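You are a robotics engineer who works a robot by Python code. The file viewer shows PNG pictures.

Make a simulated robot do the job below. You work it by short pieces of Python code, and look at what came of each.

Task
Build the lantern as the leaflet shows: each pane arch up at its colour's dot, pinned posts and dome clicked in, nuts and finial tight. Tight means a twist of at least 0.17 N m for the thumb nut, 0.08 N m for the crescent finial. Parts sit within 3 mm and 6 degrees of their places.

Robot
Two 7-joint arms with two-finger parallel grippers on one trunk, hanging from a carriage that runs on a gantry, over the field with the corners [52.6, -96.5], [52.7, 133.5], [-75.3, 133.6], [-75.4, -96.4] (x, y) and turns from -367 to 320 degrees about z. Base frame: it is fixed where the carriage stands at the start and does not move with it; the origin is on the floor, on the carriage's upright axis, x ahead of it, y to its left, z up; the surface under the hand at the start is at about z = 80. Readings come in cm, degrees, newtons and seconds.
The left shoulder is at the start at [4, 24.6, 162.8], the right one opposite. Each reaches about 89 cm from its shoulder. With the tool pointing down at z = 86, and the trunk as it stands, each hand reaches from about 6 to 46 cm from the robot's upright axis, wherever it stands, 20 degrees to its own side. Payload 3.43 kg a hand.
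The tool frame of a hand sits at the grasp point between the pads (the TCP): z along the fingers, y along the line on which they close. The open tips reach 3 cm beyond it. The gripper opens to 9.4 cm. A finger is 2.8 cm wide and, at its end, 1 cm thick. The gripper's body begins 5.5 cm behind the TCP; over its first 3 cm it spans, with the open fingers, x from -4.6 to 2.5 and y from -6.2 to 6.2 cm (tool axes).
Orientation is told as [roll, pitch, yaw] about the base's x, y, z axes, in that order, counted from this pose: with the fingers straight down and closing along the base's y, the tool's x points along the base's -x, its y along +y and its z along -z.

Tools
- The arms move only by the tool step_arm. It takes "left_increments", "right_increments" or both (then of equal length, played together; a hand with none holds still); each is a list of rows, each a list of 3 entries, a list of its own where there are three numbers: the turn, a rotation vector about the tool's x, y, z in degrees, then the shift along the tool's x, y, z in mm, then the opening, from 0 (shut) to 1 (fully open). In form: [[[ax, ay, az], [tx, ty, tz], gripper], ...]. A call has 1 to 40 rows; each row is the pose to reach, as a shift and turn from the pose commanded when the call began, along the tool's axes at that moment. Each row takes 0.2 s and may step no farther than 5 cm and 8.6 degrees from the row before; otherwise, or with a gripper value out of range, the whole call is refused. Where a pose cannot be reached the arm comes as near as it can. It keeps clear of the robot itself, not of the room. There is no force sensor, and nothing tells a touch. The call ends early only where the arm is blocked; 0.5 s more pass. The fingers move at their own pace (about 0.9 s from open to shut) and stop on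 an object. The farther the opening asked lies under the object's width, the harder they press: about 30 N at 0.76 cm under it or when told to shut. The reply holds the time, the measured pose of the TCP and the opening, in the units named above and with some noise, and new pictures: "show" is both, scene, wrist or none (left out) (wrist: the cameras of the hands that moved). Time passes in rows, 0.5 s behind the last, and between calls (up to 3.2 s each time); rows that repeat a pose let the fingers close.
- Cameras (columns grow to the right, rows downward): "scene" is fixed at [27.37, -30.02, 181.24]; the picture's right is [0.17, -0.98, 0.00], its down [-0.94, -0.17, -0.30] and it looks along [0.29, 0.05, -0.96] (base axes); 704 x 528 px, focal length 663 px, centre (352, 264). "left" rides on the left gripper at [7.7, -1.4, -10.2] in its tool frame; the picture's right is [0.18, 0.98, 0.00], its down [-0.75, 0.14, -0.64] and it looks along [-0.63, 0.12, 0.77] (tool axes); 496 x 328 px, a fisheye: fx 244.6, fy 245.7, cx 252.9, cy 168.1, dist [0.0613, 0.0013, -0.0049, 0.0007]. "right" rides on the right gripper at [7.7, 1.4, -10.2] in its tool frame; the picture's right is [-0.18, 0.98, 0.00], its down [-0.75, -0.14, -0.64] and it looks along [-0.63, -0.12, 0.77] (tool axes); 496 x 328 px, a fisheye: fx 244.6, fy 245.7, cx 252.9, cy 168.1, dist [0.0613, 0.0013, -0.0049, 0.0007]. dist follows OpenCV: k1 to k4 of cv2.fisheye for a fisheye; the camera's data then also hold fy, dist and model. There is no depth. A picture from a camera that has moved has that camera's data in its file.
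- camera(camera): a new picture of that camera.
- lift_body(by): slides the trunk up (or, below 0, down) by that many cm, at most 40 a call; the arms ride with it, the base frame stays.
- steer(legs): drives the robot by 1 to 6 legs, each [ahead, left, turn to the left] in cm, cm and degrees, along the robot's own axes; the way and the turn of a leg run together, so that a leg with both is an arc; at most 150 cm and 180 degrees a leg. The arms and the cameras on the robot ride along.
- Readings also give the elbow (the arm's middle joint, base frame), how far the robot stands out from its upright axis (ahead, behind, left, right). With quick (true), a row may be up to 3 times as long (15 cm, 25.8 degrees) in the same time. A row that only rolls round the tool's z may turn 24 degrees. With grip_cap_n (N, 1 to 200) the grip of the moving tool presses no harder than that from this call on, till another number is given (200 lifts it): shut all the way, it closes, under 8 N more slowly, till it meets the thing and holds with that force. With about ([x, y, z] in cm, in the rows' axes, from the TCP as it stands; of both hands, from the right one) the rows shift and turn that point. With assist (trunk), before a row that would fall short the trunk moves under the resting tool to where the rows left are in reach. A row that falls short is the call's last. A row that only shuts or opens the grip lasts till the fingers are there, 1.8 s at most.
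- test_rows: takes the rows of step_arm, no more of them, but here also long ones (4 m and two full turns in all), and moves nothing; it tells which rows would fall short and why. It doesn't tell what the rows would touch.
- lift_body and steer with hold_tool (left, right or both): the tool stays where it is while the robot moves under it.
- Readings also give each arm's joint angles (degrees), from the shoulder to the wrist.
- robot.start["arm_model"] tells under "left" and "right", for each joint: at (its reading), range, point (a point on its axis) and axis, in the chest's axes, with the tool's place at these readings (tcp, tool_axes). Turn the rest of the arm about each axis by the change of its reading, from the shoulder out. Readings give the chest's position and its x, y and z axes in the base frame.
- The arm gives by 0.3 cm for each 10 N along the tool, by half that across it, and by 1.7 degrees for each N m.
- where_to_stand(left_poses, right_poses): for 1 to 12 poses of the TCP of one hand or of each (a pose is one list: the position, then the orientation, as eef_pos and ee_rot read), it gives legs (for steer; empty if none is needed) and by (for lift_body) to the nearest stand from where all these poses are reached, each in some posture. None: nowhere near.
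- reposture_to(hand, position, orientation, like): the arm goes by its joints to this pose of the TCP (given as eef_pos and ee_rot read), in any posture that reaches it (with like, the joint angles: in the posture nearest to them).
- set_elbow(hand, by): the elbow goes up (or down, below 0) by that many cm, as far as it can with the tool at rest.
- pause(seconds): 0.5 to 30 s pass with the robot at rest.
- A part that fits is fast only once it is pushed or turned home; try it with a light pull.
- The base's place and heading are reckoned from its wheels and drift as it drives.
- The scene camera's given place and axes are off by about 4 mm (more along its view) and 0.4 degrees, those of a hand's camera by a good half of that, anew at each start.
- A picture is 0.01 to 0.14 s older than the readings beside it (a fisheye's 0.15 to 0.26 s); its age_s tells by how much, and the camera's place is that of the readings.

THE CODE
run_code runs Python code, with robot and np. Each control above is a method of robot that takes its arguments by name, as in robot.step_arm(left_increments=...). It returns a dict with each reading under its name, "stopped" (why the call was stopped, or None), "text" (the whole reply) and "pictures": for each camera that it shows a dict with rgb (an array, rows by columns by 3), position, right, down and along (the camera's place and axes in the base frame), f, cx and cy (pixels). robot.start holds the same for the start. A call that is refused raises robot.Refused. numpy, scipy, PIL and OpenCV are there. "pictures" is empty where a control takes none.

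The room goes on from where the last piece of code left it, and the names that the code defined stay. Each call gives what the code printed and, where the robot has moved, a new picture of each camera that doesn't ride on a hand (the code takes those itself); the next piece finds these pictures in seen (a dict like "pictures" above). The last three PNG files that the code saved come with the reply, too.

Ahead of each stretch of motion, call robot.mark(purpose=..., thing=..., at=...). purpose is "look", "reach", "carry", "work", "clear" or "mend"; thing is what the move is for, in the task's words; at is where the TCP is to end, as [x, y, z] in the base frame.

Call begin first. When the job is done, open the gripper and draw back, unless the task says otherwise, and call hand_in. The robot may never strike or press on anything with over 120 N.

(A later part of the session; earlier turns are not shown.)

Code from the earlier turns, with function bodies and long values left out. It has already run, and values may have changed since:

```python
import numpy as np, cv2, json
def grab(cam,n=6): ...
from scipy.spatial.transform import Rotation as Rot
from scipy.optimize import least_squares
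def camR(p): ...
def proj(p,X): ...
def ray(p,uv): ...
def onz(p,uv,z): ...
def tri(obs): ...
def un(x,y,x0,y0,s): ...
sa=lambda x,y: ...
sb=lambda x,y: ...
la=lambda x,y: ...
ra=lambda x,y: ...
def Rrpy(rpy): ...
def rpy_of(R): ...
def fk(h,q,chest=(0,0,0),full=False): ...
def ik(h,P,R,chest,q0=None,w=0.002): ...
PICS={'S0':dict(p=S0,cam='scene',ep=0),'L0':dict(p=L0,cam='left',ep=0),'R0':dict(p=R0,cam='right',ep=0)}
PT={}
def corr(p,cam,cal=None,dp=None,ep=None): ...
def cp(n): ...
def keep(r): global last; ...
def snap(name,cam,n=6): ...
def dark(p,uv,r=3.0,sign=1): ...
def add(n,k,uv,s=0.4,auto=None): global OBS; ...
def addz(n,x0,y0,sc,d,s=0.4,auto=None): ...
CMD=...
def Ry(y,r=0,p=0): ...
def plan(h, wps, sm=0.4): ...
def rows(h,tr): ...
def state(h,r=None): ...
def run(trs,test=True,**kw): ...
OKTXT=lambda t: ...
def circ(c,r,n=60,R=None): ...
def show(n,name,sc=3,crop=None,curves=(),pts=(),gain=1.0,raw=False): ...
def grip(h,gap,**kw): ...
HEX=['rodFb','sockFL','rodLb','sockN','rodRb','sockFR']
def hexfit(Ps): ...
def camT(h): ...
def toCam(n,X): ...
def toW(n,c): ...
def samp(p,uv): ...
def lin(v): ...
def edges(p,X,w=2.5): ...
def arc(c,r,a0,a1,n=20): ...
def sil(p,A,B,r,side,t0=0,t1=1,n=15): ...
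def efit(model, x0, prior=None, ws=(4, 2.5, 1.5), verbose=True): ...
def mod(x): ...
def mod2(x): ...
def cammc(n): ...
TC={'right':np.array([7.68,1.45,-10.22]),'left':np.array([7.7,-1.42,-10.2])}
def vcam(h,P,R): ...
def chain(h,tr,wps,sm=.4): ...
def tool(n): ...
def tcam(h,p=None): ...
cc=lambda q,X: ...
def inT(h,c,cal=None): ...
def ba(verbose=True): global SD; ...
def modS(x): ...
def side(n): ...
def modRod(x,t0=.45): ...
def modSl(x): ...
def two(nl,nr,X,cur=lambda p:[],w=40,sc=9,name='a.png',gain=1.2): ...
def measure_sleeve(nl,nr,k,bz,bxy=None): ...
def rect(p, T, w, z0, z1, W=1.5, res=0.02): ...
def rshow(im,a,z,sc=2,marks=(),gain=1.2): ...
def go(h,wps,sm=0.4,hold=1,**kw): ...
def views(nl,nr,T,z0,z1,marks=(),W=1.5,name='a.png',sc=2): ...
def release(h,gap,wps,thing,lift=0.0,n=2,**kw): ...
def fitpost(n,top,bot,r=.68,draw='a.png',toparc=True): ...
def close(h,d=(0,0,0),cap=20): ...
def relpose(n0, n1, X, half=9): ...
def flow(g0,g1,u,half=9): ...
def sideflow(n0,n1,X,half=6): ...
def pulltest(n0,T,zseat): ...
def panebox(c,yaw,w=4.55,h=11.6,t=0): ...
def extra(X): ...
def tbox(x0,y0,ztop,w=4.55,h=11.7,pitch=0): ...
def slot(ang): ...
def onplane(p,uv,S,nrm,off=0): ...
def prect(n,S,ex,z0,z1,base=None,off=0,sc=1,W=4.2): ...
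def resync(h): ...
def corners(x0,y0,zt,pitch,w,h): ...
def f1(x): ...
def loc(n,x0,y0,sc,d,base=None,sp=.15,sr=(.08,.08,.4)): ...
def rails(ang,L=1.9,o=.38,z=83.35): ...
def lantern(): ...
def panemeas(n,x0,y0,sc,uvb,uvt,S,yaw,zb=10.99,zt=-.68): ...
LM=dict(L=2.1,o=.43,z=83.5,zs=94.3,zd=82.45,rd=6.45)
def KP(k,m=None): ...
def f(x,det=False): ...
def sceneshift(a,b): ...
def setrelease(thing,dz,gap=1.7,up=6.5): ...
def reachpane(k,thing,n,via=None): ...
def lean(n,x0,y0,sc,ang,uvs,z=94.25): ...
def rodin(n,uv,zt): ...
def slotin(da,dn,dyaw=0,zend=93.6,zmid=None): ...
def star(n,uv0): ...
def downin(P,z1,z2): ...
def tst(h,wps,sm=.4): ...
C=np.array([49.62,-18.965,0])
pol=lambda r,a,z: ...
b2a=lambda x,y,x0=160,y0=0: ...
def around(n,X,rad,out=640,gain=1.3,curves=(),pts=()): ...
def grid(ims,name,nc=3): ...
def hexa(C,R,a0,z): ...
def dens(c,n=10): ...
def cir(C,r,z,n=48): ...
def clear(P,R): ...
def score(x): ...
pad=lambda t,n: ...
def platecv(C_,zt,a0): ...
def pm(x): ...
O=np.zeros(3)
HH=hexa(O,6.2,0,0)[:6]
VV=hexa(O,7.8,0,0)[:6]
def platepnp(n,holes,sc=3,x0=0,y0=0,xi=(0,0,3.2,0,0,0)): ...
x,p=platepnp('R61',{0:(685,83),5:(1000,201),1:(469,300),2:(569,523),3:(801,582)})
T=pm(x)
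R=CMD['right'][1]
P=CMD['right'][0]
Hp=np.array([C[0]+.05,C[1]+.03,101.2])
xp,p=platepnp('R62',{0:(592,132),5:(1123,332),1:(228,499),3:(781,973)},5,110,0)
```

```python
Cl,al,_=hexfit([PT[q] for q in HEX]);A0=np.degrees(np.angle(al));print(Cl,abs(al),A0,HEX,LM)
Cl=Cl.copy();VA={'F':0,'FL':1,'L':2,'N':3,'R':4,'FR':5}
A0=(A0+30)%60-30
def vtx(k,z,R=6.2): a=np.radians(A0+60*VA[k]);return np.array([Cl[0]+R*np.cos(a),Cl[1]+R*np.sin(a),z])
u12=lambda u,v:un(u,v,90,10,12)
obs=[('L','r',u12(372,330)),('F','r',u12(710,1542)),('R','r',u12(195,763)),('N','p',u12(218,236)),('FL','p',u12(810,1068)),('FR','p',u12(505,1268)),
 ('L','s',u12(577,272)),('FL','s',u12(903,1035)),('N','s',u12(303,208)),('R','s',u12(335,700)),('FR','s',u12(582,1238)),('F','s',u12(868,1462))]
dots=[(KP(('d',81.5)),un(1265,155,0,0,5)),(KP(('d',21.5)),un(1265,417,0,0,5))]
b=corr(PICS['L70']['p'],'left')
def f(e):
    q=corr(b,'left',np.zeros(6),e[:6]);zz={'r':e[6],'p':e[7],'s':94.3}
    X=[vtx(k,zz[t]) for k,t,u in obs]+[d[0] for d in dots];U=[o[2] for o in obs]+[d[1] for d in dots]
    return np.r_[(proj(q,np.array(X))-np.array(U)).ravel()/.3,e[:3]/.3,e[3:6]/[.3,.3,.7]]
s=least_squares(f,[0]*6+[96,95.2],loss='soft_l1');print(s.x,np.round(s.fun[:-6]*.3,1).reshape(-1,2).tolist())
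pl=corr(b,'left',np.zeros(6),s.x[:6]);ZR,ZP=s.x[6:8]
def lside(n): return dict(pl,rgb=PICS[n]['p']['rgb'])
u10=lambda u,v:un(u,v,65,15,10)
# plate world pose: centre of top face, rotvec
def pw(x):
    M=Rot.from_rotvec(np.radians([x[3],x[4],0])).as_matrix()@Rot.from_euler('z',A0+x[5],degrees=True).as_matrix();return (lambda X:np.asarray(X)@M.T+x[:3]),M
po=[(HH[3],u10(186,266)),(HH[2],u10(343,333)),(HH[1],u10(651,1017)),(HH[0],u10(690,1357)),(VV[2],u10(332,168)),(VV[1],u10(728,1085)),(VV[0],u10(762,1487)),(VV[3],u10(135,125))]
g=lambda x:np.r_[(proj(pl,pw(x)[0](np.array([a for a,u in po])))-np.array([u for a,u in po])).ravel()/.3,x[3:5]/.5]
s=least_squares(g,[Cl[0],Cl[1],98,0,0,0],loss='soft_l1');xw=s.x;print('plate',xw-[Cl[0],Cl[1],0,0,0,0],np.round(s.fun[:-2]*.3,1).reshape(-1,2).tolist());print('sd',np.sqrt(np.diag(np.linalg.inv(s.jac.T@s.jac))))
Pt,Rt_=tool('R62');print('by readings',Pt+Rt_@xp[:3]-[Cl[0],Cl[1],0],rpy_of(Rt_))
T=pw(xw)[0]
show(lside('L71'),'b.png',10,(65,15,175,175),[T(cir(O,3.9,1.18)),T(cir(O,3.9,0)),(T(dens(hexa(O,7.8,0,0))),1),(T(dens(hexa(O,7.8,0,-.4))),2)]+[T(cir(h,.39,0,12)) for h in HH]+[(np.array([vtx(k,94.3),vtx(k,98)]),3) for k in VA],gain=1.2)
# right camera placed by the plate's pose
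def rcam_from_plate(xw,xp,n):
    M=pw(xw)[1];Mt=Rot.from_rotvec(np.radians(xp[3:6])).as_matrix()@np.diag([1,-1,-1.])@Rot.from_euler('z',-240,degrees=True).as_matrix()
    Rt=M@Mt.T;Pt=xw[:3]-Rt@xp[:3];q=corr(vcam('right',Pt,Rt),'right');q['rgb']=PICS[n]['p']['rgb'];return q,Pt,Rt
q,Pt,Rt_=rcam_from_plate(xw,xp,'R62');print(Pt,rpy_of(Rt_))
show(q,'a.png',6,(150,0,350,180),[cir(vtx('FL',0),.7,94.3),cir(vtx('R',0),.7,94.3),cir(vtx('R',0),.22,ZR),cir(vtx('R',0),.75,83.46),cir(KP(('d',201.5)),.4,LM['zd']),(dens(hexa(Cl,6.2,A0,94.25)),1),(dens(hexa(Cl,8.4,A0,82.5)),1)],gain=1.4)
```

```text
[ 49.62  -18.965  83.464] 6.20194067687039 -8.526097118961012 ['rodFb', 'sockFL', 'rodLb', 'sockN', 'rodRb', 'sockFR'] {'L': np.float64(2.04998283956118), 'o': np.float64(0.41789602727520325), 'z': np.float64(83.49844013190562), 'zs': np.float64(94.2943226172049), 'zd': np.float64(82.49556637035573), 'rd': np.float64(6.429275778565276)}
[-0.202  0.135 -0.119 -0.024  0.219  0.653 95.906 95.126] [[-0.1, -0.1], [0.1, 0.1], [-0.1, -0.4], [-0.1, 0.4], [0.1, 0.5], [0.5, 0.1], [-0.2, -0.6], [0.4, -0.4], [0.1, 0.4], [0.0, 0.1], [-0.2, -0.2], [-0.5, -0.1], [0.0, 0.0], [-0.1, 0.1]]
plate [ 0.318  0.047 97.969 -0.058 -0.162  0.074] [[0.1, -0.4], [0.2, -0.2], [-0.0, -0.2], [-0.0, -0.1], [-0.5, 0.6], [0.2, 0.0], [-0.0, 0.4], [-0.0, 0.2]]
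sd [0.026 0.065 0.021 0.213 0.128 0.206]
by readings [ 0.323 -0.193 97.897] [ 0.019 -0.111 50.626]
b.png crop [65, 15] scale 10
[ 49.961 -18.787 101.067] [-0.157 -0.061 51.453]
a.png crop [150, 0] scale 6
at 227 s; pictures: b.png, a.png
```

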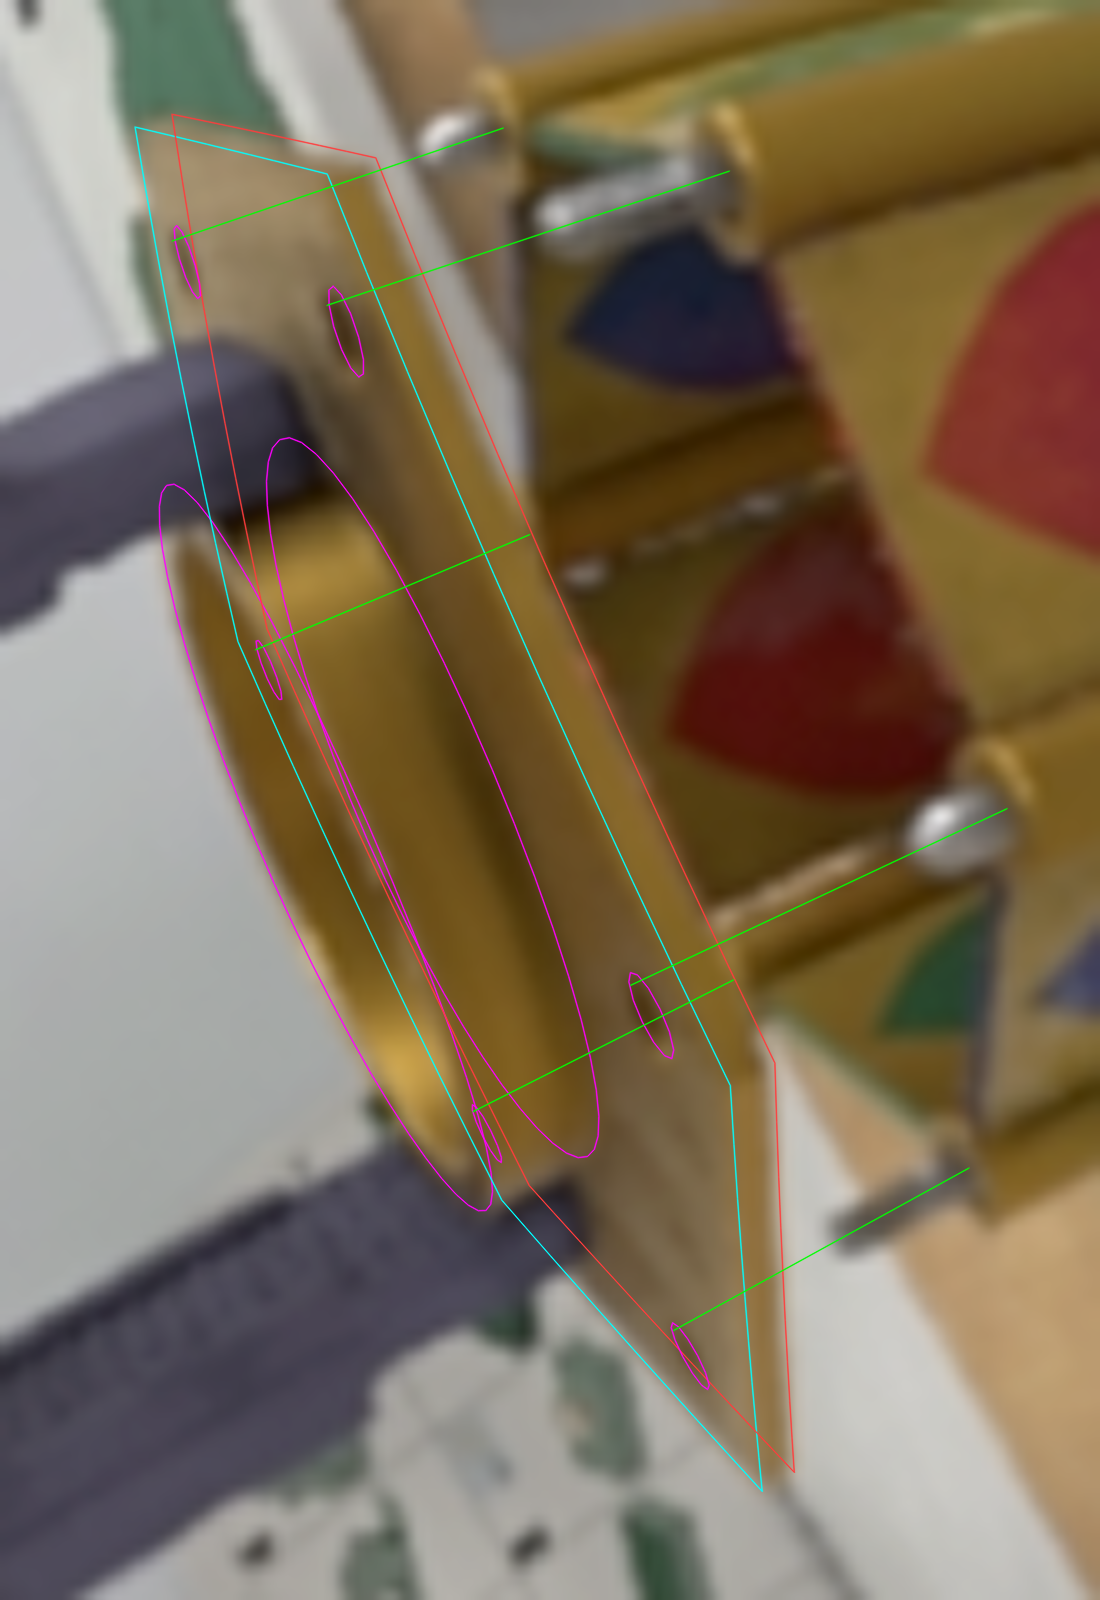

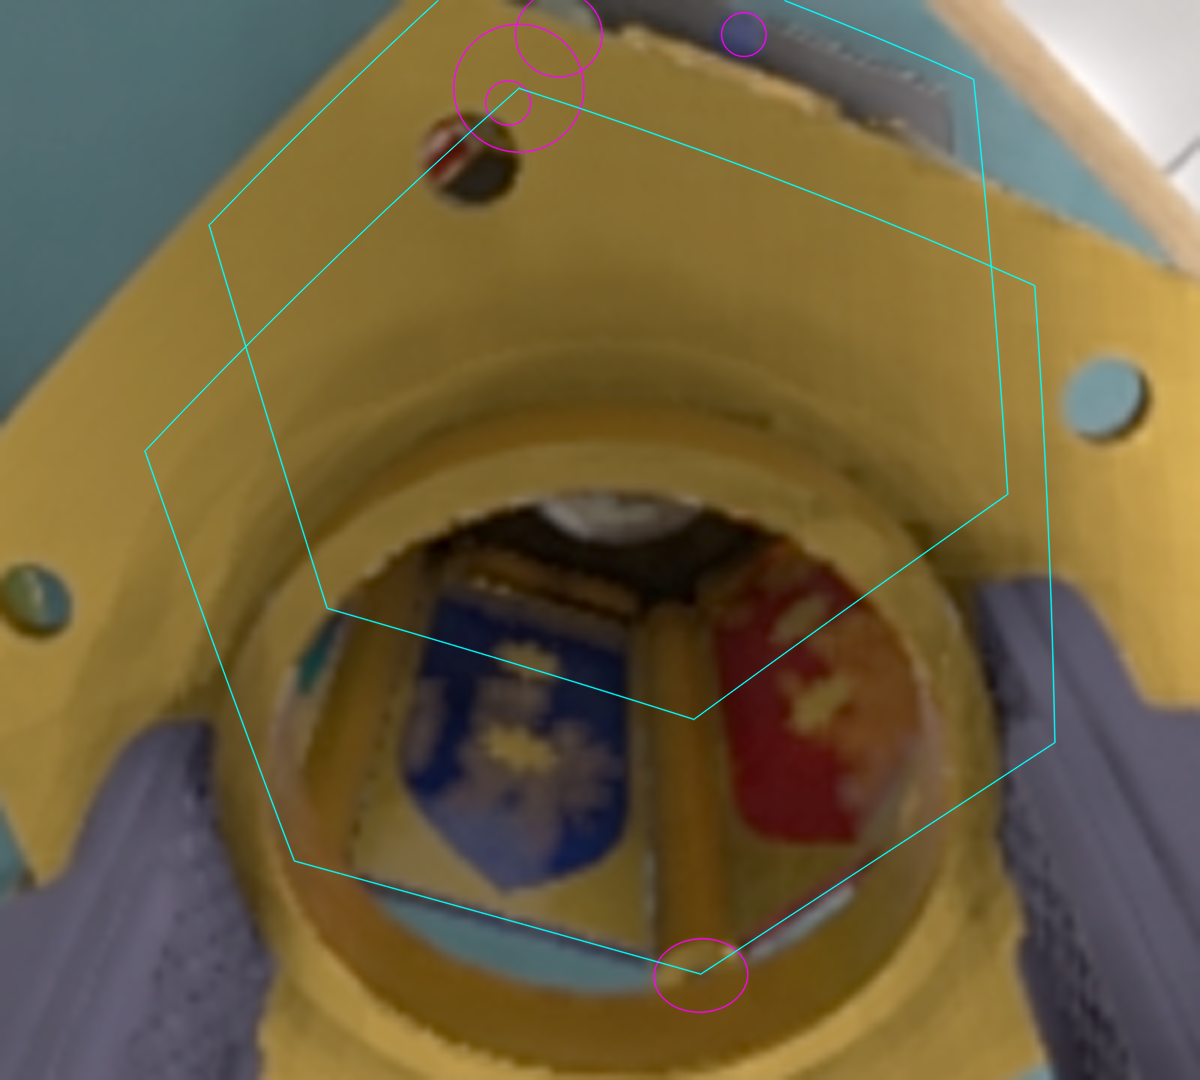

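```python
P=CMD['right'][0]
go('right',[(P+[-.25,-.05,-.7],None,None,2),(P+[-.25,-.05,-1.3],None,None,2)],hold=2)
snap('L72','left',12);snap('R63','right',12)
Pt0=np.array(PICS['R62']['p']['position']);print(np.array(PICS['R63']['p']['position'])-Pt0)
show('R63','a.png',6,(150,0,350,180),gain=1.4);show('L72','b.png',10,(65,15,175,175),gain=1.2)
```

```text
rows 8 t 228.4 stopped None
right cmd [ 49.42  -18.985  99.9  ] [ 0.   0.  50.9] | meas-cmd [ 0.35  -0.175 -0.21 ] [ 0.063  0.077 -0.2  ] gap 7.74 q [59.3, 8.6, -107.0, 93.0, -69.6, -31.5, 122.9] chestz 153.62
[-0.29  0.01 -1.28]
a.png crop [150, 0] scale 6
b.png crop [65, 15] scale 10
at 228 s; pictures: scene, a.png, b.png
```

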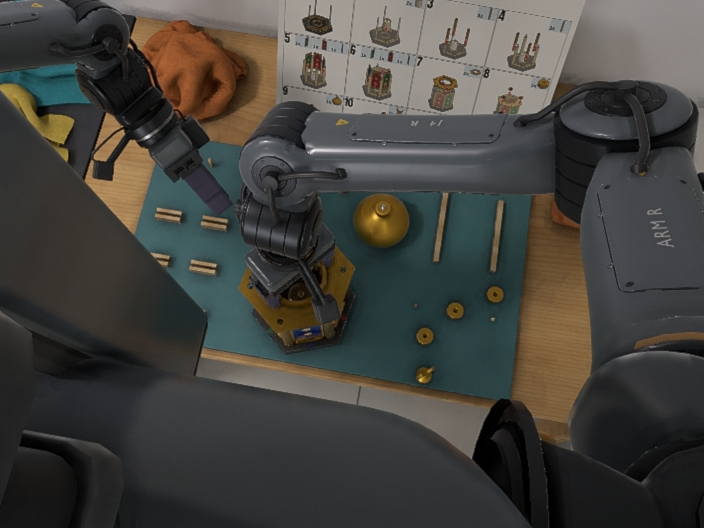

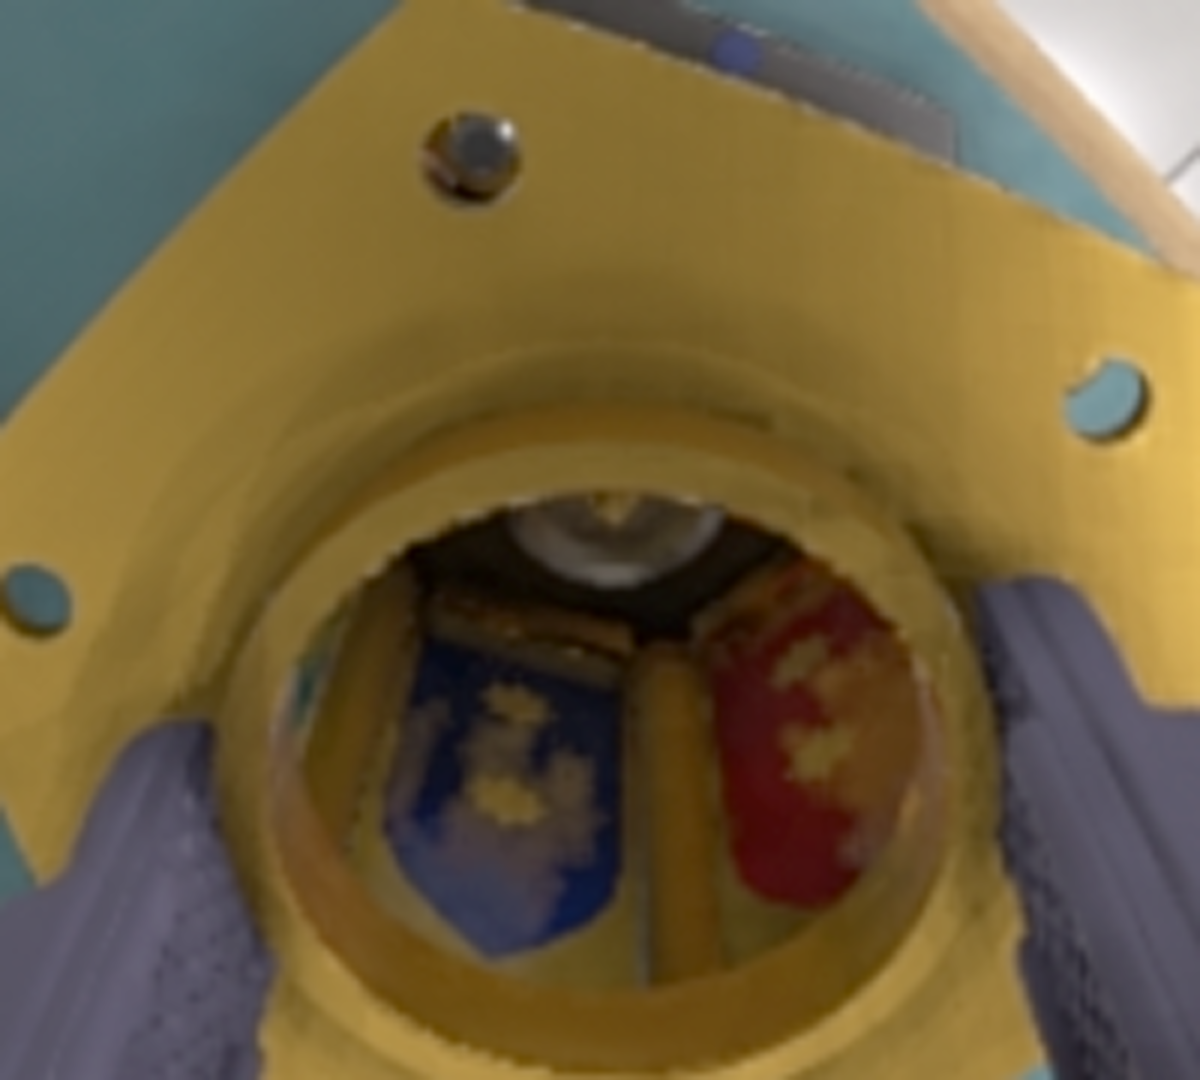

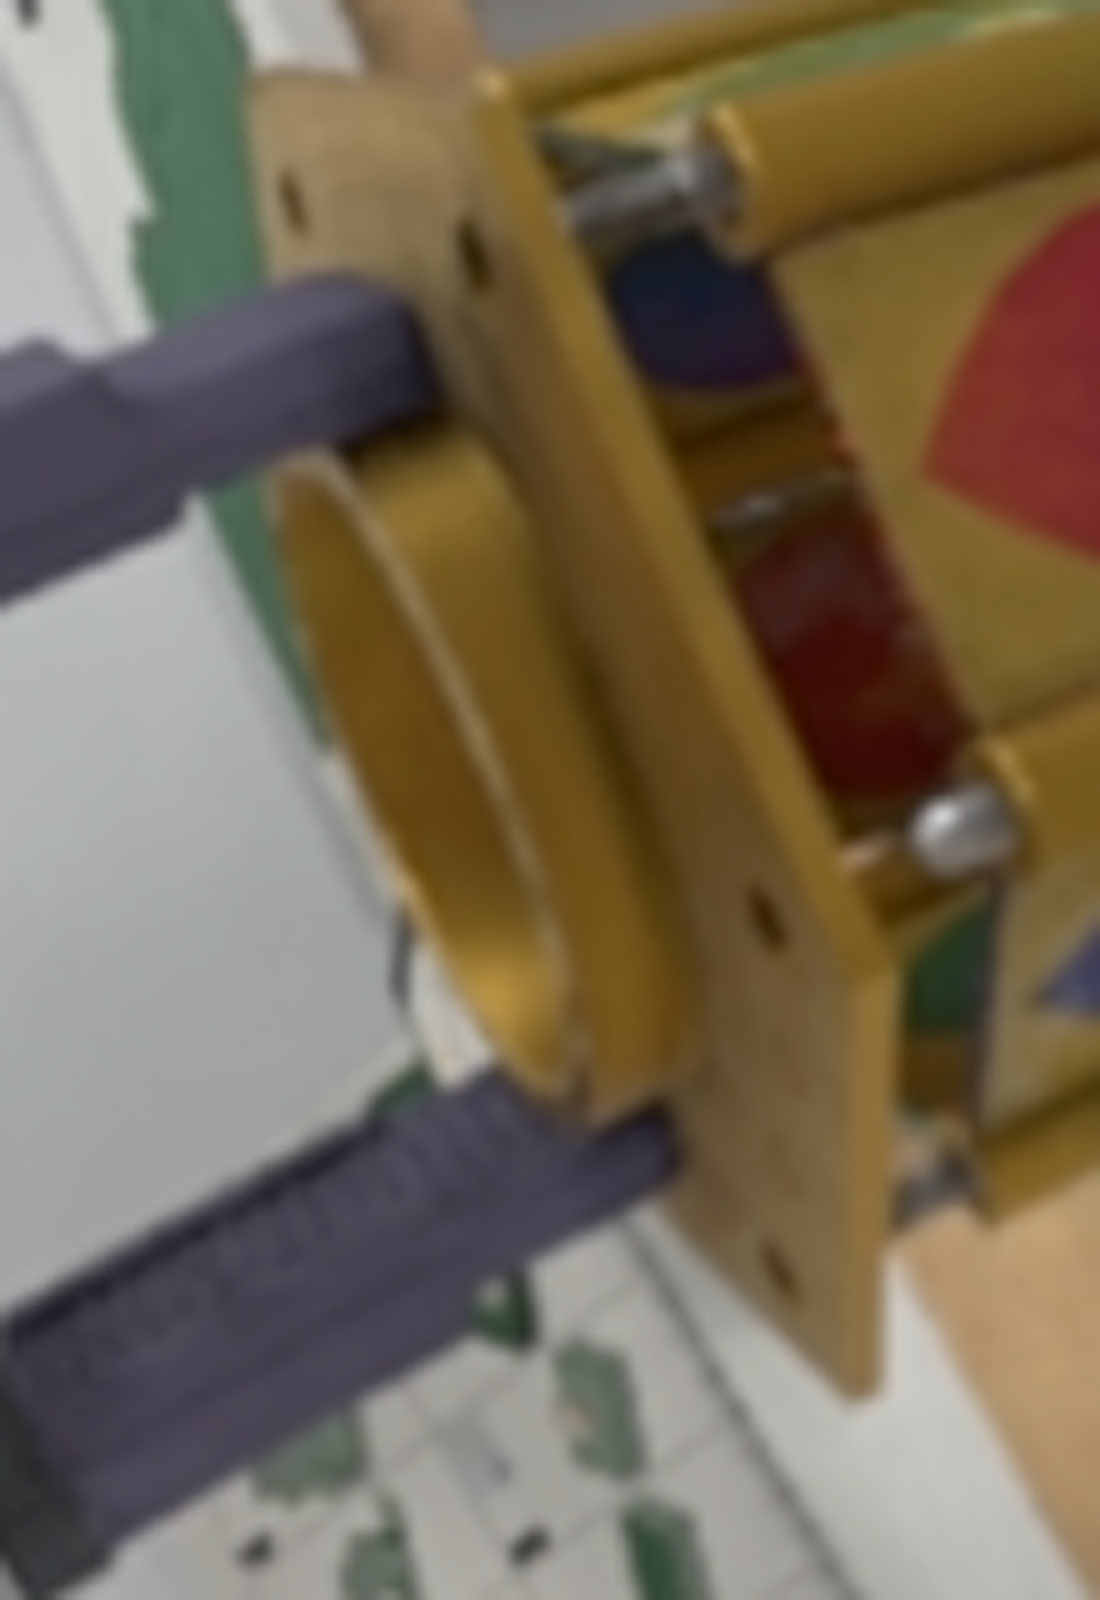

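```python
po=[(HH[3],u10(292,203)),(HH[2],u10(474,254)),(HH[1],u10(767,919)),(HH[0],u10(779,1275)),(VV[1],u10(852,985)),(VV[0],u10(853,1408))]
s=least_squares(g,[Cl[0],Cl[1],96.7,0,0,0],loss='soft_l1');print('left only',s.x-[Cl[0],Cl[1],0,0,0,0],np.round(s.fun[:-2]*.3,1).reshape(-1,2).tolist())
ro=[(vtx('R',ZR),un(479,151,150,0,6)),(KP(('d',201.5)),un(736,52,150,0,6))]
def g2(x):
    q=rcam_from_plate(x,xp,'R63')[0];return np.r_[g(x),(proj(q,np.array([a for a,u in ro]))-np.array([u for a,u in ro])).ravel()/.3]
s=least_squares(g2,s.x,loss='soft_l1');xw=s.x;print('both',s.x-[Cl[0],Cl[1],0,0,0,0],np.round(s.fun*.3,1).reshape(-1,2).tolist())
T=pw(xw)[0]
for k,i in VA.items(): print(k,(T(HH[i])-vtx(k,0)).round(2))
```

```text
left only [ 0.047  0.01  96.702 -0.021 -0.072  0.278] [[0.0, -0.1], [-0.1, 0.1], [0.1, 0.2], [0.2, -0.0], [-0.0, -0.2], [-0.2, 0.1]]
both [ 0.005 -0.031 96.674  0.145 -0.083 -0.102] [[0.1, -0.5], [-0.0, 0.2], [0.0, 0.2], [0.1, -0.4], [-0.1, -0.0], [-0.4, -0.4], [0.1, -0.0], [0.1, -0.4], [-0.0, 0.2]]
F [ 0.   -0.04 96.68]
FL [ 0.01 -0.04 96.69]
L [ 0.01 -0.03 96.69]
N [ 0.01 -0.02 96.67]
R [-0.   -0.02 96.66]
FR [-0.01 -0.04 96.66]
at 228 s; pictures: none, as the robot has not moved
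```

```python
P=CMD['right'][0].copy()
def zoff(h,n=6):
    c=grab(h,n)['position'];Pc,Rc,_=CMD[h];return c-(Pc+Rc@TC[h])
z0=zoff('right');print(z0)
go('right',[(P+[-.02,.01,-.95],None,None,1.5)]);z1=zoff('right');print(z1)
if z1[2]-z0[2]<.12:
    go('right',[(P+[-.02,.01,-2.1],None,None,1.6)]);print(zoff('right'))
snap('L73','left',12);snap('R64','right',12)
show('R64','a.png',5,(110,0,390,210),gain=1.3);show('L73','b.png',10,(85,10,195,170),gain=1.2)
```

```text
[ 0.229 -0.029 -0.2  ]
rows 7 t 229.9 stopped None
right cmd [ 49.4   -18.975  98.95 ] [ 0.   0.  50.9] | meas-cmd [ 0.19  -0.035 -0.11 ] [ 0.063  0.077 -0.2  ] gap 7.74 q [58.4, 8.2, -107.5, 91.6, -68.3, -31.9, 121.6] chestz 153.62
[ 0.119  0.081 -0.22 ]
rows 7 t 231.4 stopped None
right cmd [ 49.4   -18.975  97.8  ] [ 0.   0.  50.9] | meas-cmd [ 0.3   -0.075  0.04 ] [-0.077  0.063 -0.2  ] gap 7.74 q [57.6, 7.9, -108.0, 89.8, -66.9, -32.1, 120.0] chestz 153.64
[0.259 0.041 0.19 ]
a.png crop [110, 0] scale 5
b.png crop [85, 10] scale 10
at 231 s; pictures: scene, a.png, b.png
```

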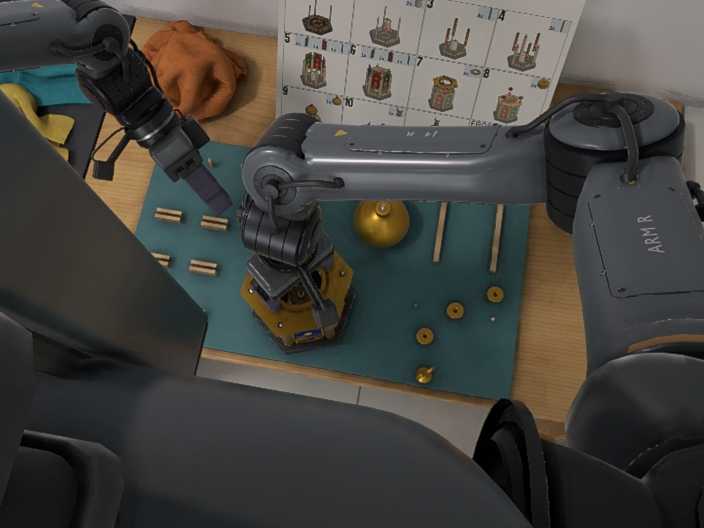

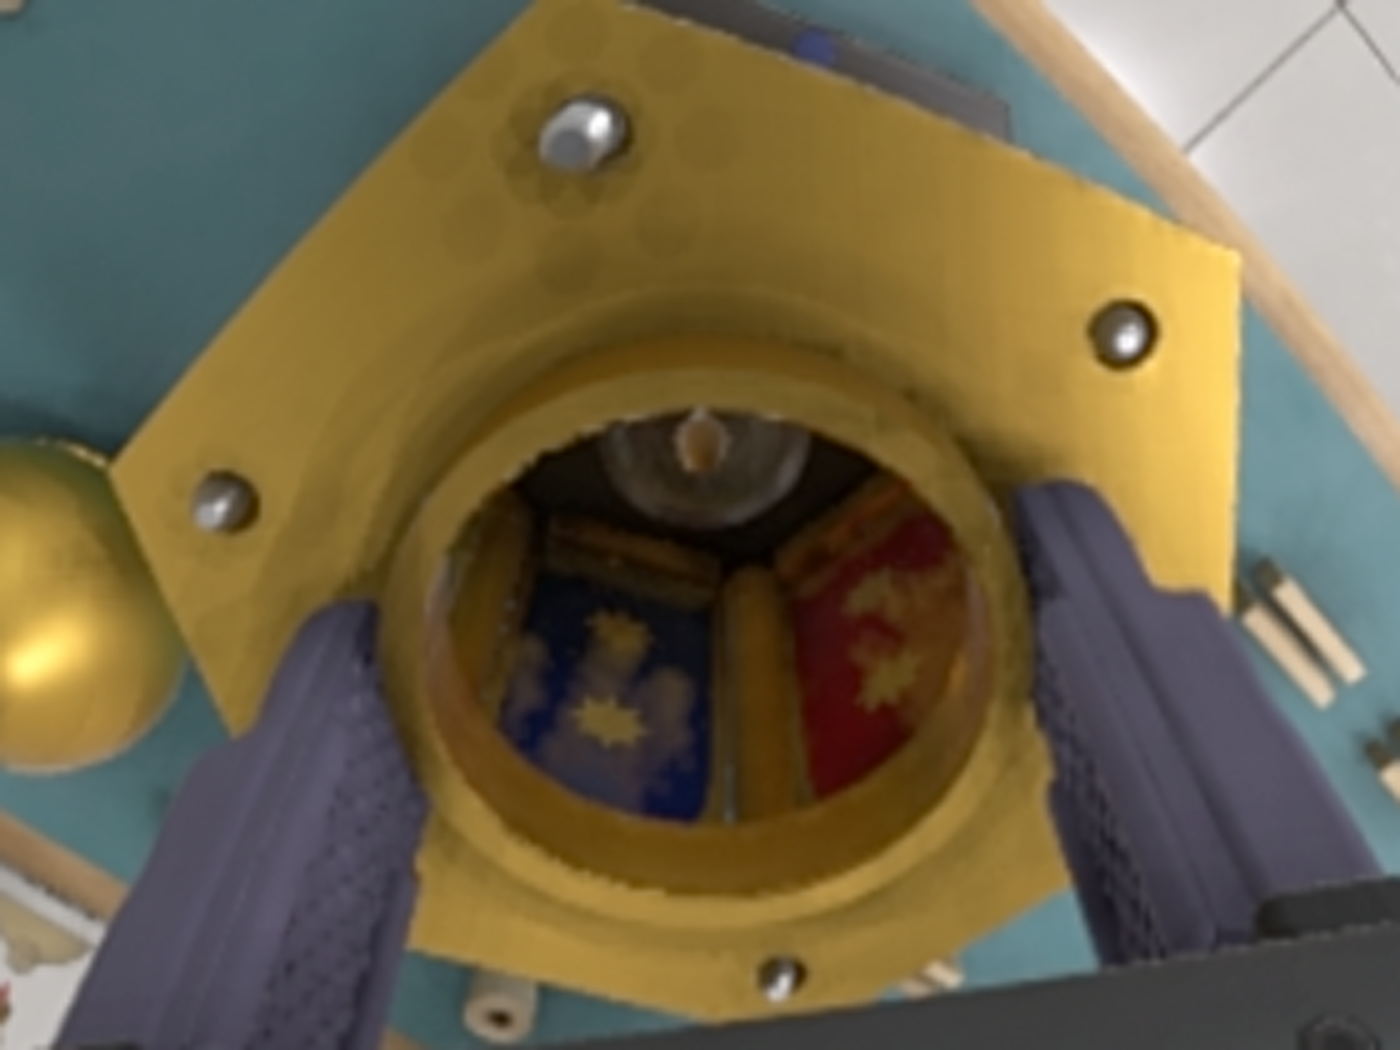

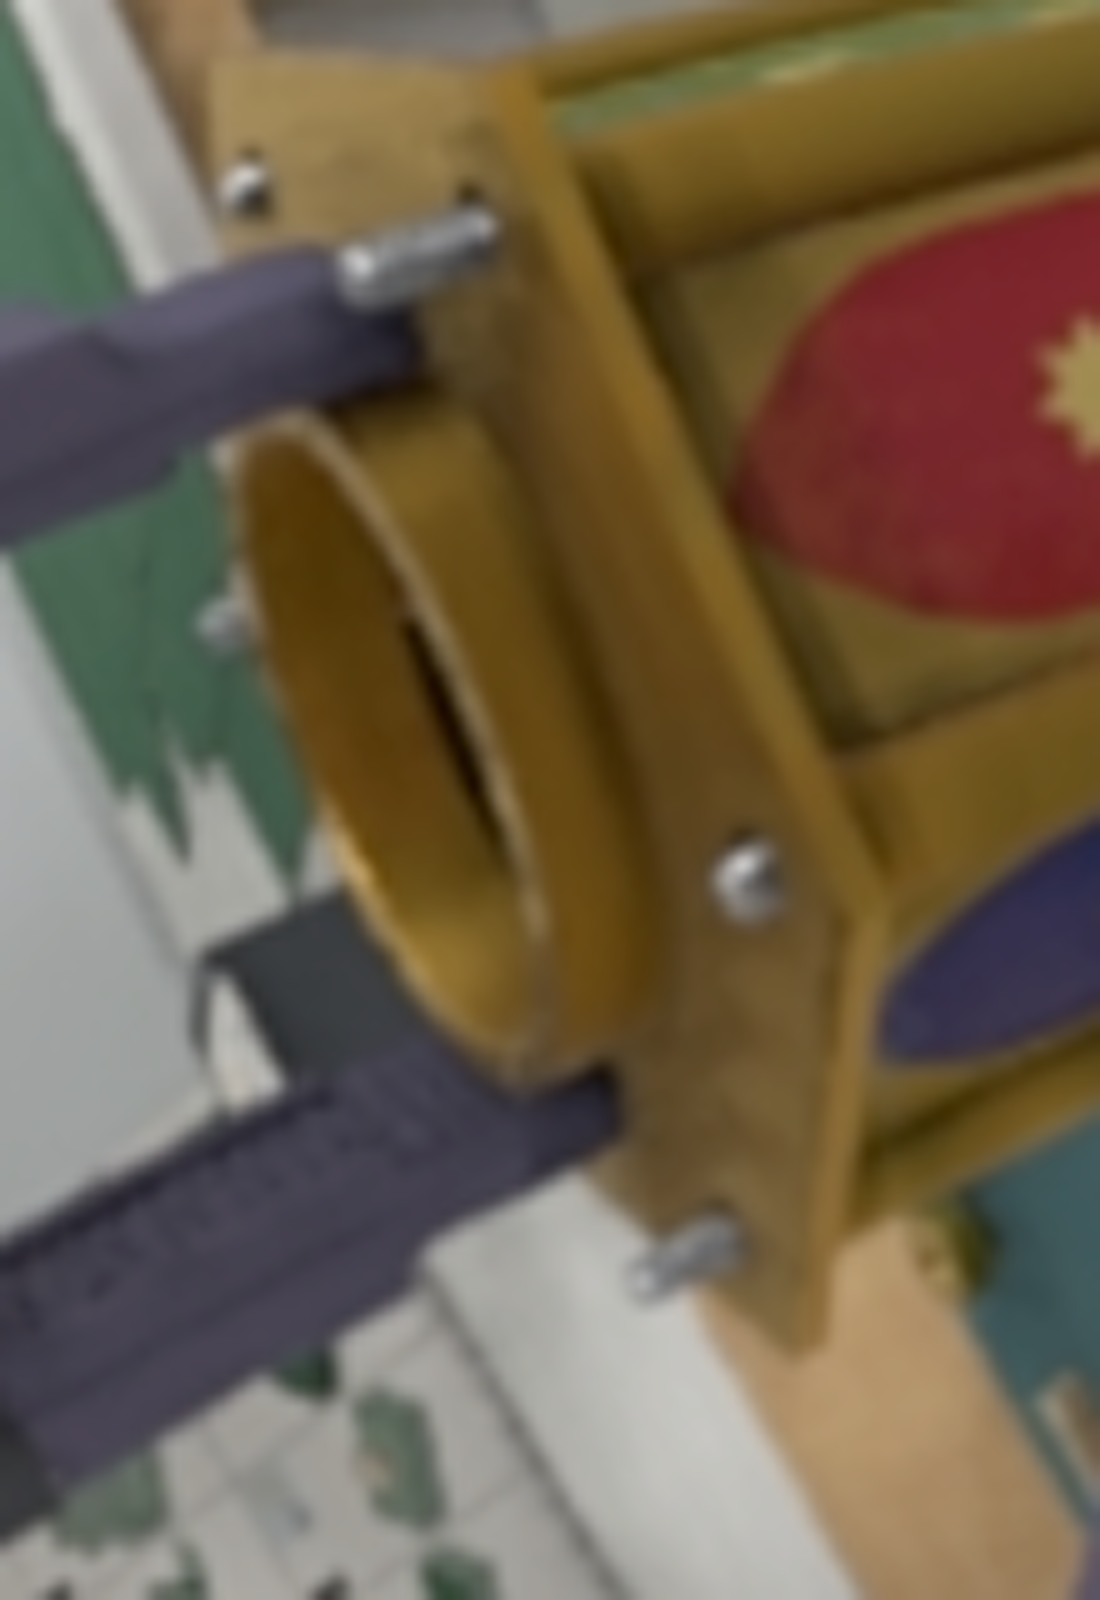

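```python
u=lambda a,b_:un(a,b_,85,10,10)
po=[(HH[3],u(255,187)),(HH[2],u(477,228)),(HH[1],u(765,872)),(HH[0],u(727,1237)),(VV[1],u(845,918)),(VV[0],u(793,1358)),(VV[2],u(490,82)),(VV[3],u(210,62))]
s=least_squares(g,[Cl[0],Cl[1],94.7,0,0,0],loss='soft_l1');xw=s.x;print('left only',s.x-[Cl[0],Cl[1],0,0,0,0],np.round(s.fun[:-2]*.3,1).reshape(-1,2).tolist())
T=pw(xw)[0]
show(lside('L73'),'b.png',10,(85,10,195,170),[(T(dens(hexa(O,7.8,0,0))),1),(T(dens(hexa(O,7.8,0,-.35))),2)]+[T(cir(h,.39,0,12)) for h in HH]+[(cir(vtx(k,0),.7,94.3),3) for k in VA],gain=1.4)
xp2,_=platepnp('R64',{0:(592,132),5:(1124,333),1:(228,501),3:(781,974)},5,110,0)
```

```text
left only [-0.11  -0.137 94.739 -0.434  0.068  0.081] [[0.5, 0.2], [0.3, 0.3], [-0.7, -0.3], [0.0, -0.8], [0.6, 0.5], [-0.1, 0.2], [-0.6, -0.4], [-0.1, -0.1]]
b.png crop [85, 10] scale 10
pnp [ 0.117 -0.051  3.071  0.071  0.069 -0.1  ] [ 0.1  0.  -0.1  0.1 -0.1 -0.1  0.2 -0. ]
at 231 s; pictures: b.png
```

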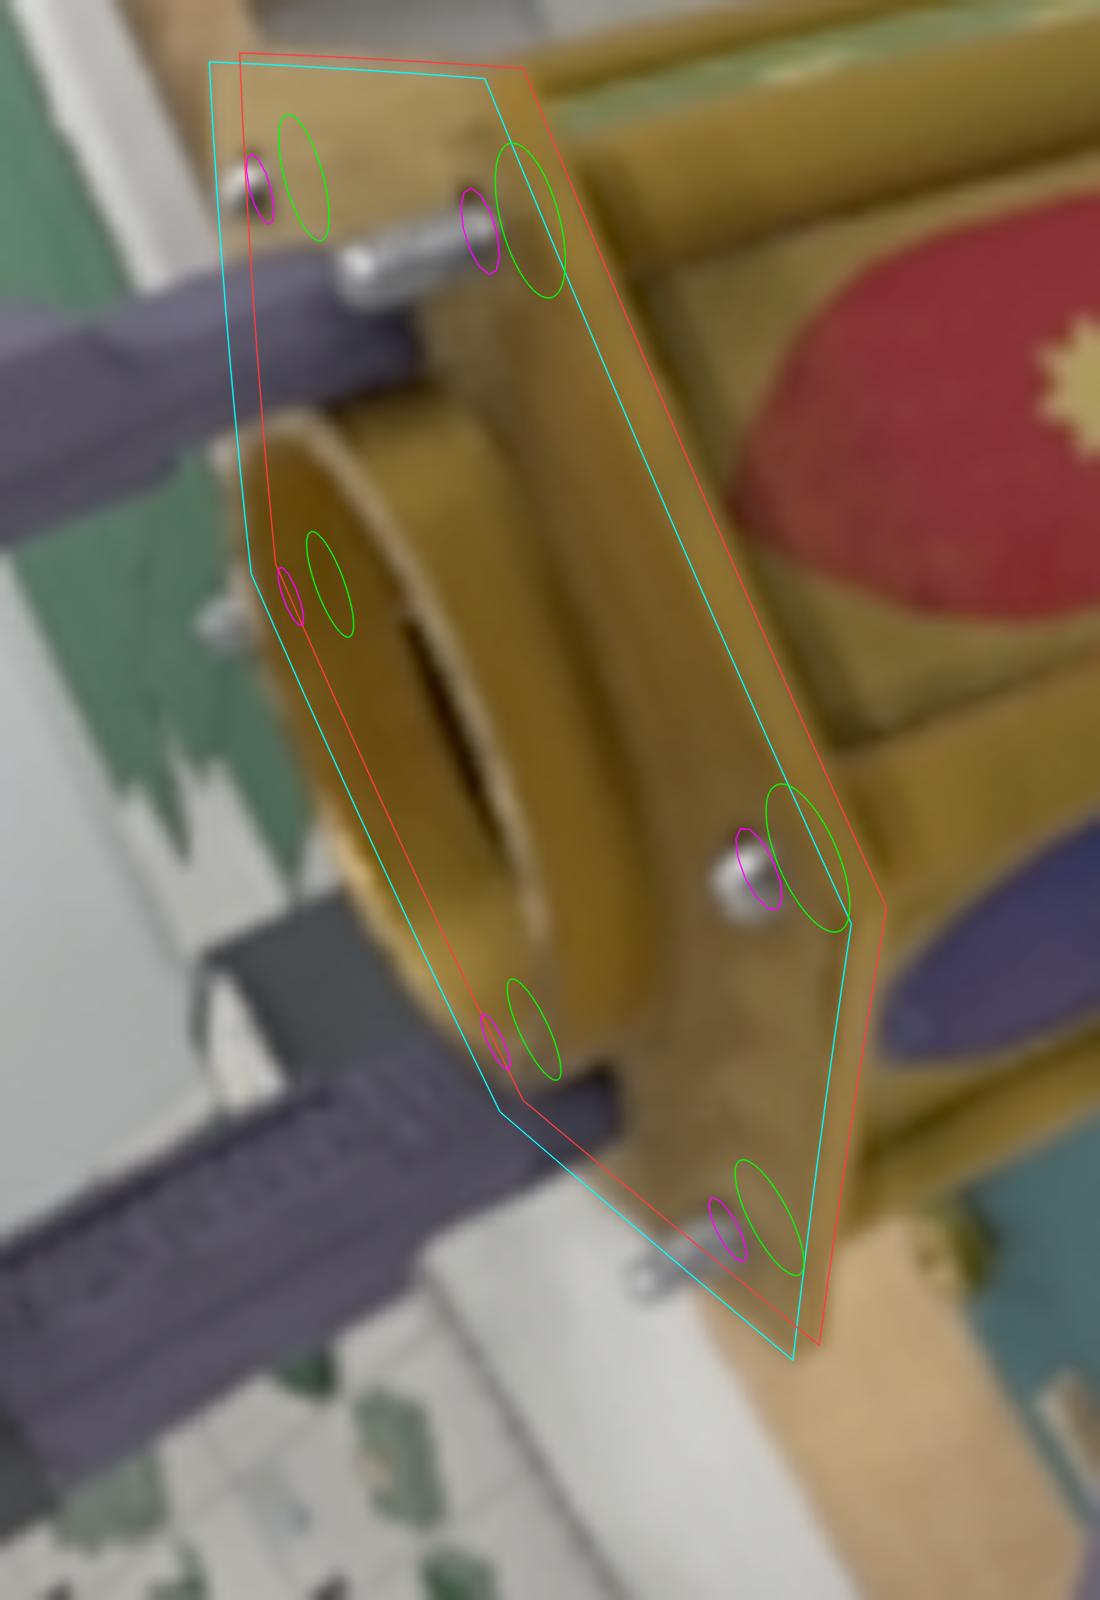

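```python
ZT=94.7
def pic(n):
    return side(n) if (n[0]=='R' and 8<int(''.join(c for c in n[1:] if c.isdigit()))<=60) else cp(n)
ims=[]
for n,k in [('R4','nutA'),('R4','nutB'),('R4','nutC'),('R51','nutA'),('R51','nutB'),('R51','nutC'),('L60','nutA'),('L60','nutB'),('L60','nutC'),('R3','nutA'),('R3','nutB'),('R3','nutC')]:
    ims.append(around(pic(n),PT[k],2.6,480,curves=[cir(PT[k],1.3,PT[k][2])],pts=[PT[k]]))
grid(ims,'a.png',3)
```

```text
crop [411, 28] sc 7
 crop [473, 0] sc 8
Traceback (most recent call last):
  File "code130", line 6, in <module>
    ims.append(around(pic(n),PT[k],2.6,480,curves=[cir(PT[k],1.3,PT[k][2])],pts=[PT[k]]))
               ~~~~~~^^^^^^^^^^^^^^^^^^^^^^^^^^^^^^^^^^^^^^^^^^^^^^^^^^^^^^^^^^^^^^^^^^^
  File "code117", line 5, in around
    im=show(p,None,sc,crop,curves,pts,gain);c=[max(0,int(crop[0])),max(0,int(crop[1]))]
  File "code12", line 14, in show
    im=cv2.resize(np.ascontiguousarray(im),None,fx=sc,fy=sc,interpolation=cv2.INTER_CUBIC)
cv2.error: OpenCV(4.12.0) /io/opencv/modules/imgproc/src/resize.cpp:4208: error: (-215:Assertion failed) !ssize.empty() in function 'resize'
at 231 s; pictures: none, as the robot has not moved
```

```python
PT['fin']=np.array([42.2,-38.9,82.5])
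def bestviews(X,N=8):
    out=[];seen_=[]
    for n in PICS:
        if PICS[n]['cam']=='scene' or not n[1:].isdigit(): continue
        p=pic(n);v=X-p['position']
        if v@p['along']<1: continue
        uv=proj(p,np.array([X]))[0]
        if not(12<uv[0]<484 and 12<uv[1]<190): continue
        if any(np.linalg.norm(p['position']-s)<2.5 for s in seen_): continue
        seen_.append(p['position']);d=np.linalg.norm(v);out.append((round(d,1),n,round(np.degrees(np.arcsin(-v[2]/d))),uv.round().tolist()))
    return sorted(out)[:N]
for k in('nutA','nutB','nutC','fin'): print(k,bestviews(PT[k],10))
ims=[]
for n,k in [('R4','nutA'),('R3','nutA'),('R51','nutA'),('R51','nutB'),('R51','nutC'),('R3','nutB'),('L60','nutA'),('L60','nutB'),('L60','nutC')]:
    ims.append(around(pic(n),PT[k],2.6,560,curves=[cir(PT[k],1.3,PT[k][2])],pts=[PT[k]]))
grid(ims,'a.png',3)
```

```text
nutA [(np.float64(19.4), 'R4', 47, [446.0, 63.0]), (np.float64(24.8), 'R3', 58, [400.0, 39.0]), (np.float64(26.0), 'R8', 71, [104.0, 105.0]), (np.float64(31.5), 'R2', 83, [268.0, 21.0]), (np.float64(32.0), 'L59', 46, [458.0, 34.0]), (np.float64(33.2), 'L25', 42, [47.0, 94.0]), (np.float64(35.7), 'L12', 36, [48.0, 145.0]), (np.float64(36.7), 'L62', 50, [438.0, 28.0]), (np.float64(40.7), 'R1', 84, [264.0, 15.0]), (np.float64(41.5), 'L22', 32, [28.0, 148.0])]
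nutB [(np.float64(25.4), 'R8', 77, [165.0, 74.0]), (np.float64(28.7), 'L25', 52, [82.0, 65.0]), (np.float64(28.8), 'L59', 54, [409.0, 54.0]), (np.float64(30.0), 'L9', 45, [32.0, 35.0]), (np.float64(30.6), 'L12', 43, [78.0, 125.0]), (np.float64(32.9), 'R6', 34, [78.0, 183.0]), (np.float64(33.7), 'L62', 57, [395.0, 47.0]), (np.float64(35.9), 'L18', 40, [12.0, 53.0]), (np.float64(36.1), 'L22', 38, [50.0, 130.0]), (np.float64(37.6), 'R5', 44, [106.0, 146.0])]
nutC [(np.float64(25.5), 'L25', 61, [114.0, 18.0]), (np.float64(25.6), 'R8', 73, [215.0, 33.0]), (np.float64(26.3), 'L12', 52, [102.0, 88.0]), (np.float64(27.6), 'L59', 57, [365.0, 91.0]), (np.float64(28.5), 'R6', 39, [72.0, 144.0]), (np.float64(30.6), 'L19', 42, [16.0, 13.0]), (np.float64(31.4), 'L22', 45, [67.0, 99.0]), (np.float64(32.4), 'L15', 40, [19.0, 71.0]), (np.float64(32.5), 'L62', 60, [358.0, 79.0]), (np.float64(33.8), 'R5', 50, [106.0, 109.0])]
fin [(np.float64(25.1), 'L12', 55, [87.0, 30.0]), (np.float64(28.7), 'R6', 38, [33.0, 104.0]), (np.float64(30.1), 'L59', 50, [359.0, 137.0]), (np.float64(30.2), 'L22', 47, [50.0, 50.0]), (np.float64(33.5), 'L66', 43, [174.0, 184.0]), (np.float64(33.9), 'R5', 49, [76.0, 75.0]), (np.float64(34.8), 'L62', 53, [355.0, 120.0]), (np.float64(36.5), 'L11', 67, [142.0, 12.0]), (np.float64(37.6), 'L69', 48, [172.0, 161.0]), (np.float64(38.1), 'L63', 38, [429.0, 152.0])]
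 crop [411, 28] sc 8
 crop [372, 11] sc 10
 crop [78, 79] sc 11
 crop [138, 47] sc 11
 crop [188, 7] sc 11
 crop [422, 0] sc 11
 crop [445, 18] sc 14
 crop [396, 35] sc 12
 crop [352, 70] sc 12
at 231 s; pictures: a.png
```

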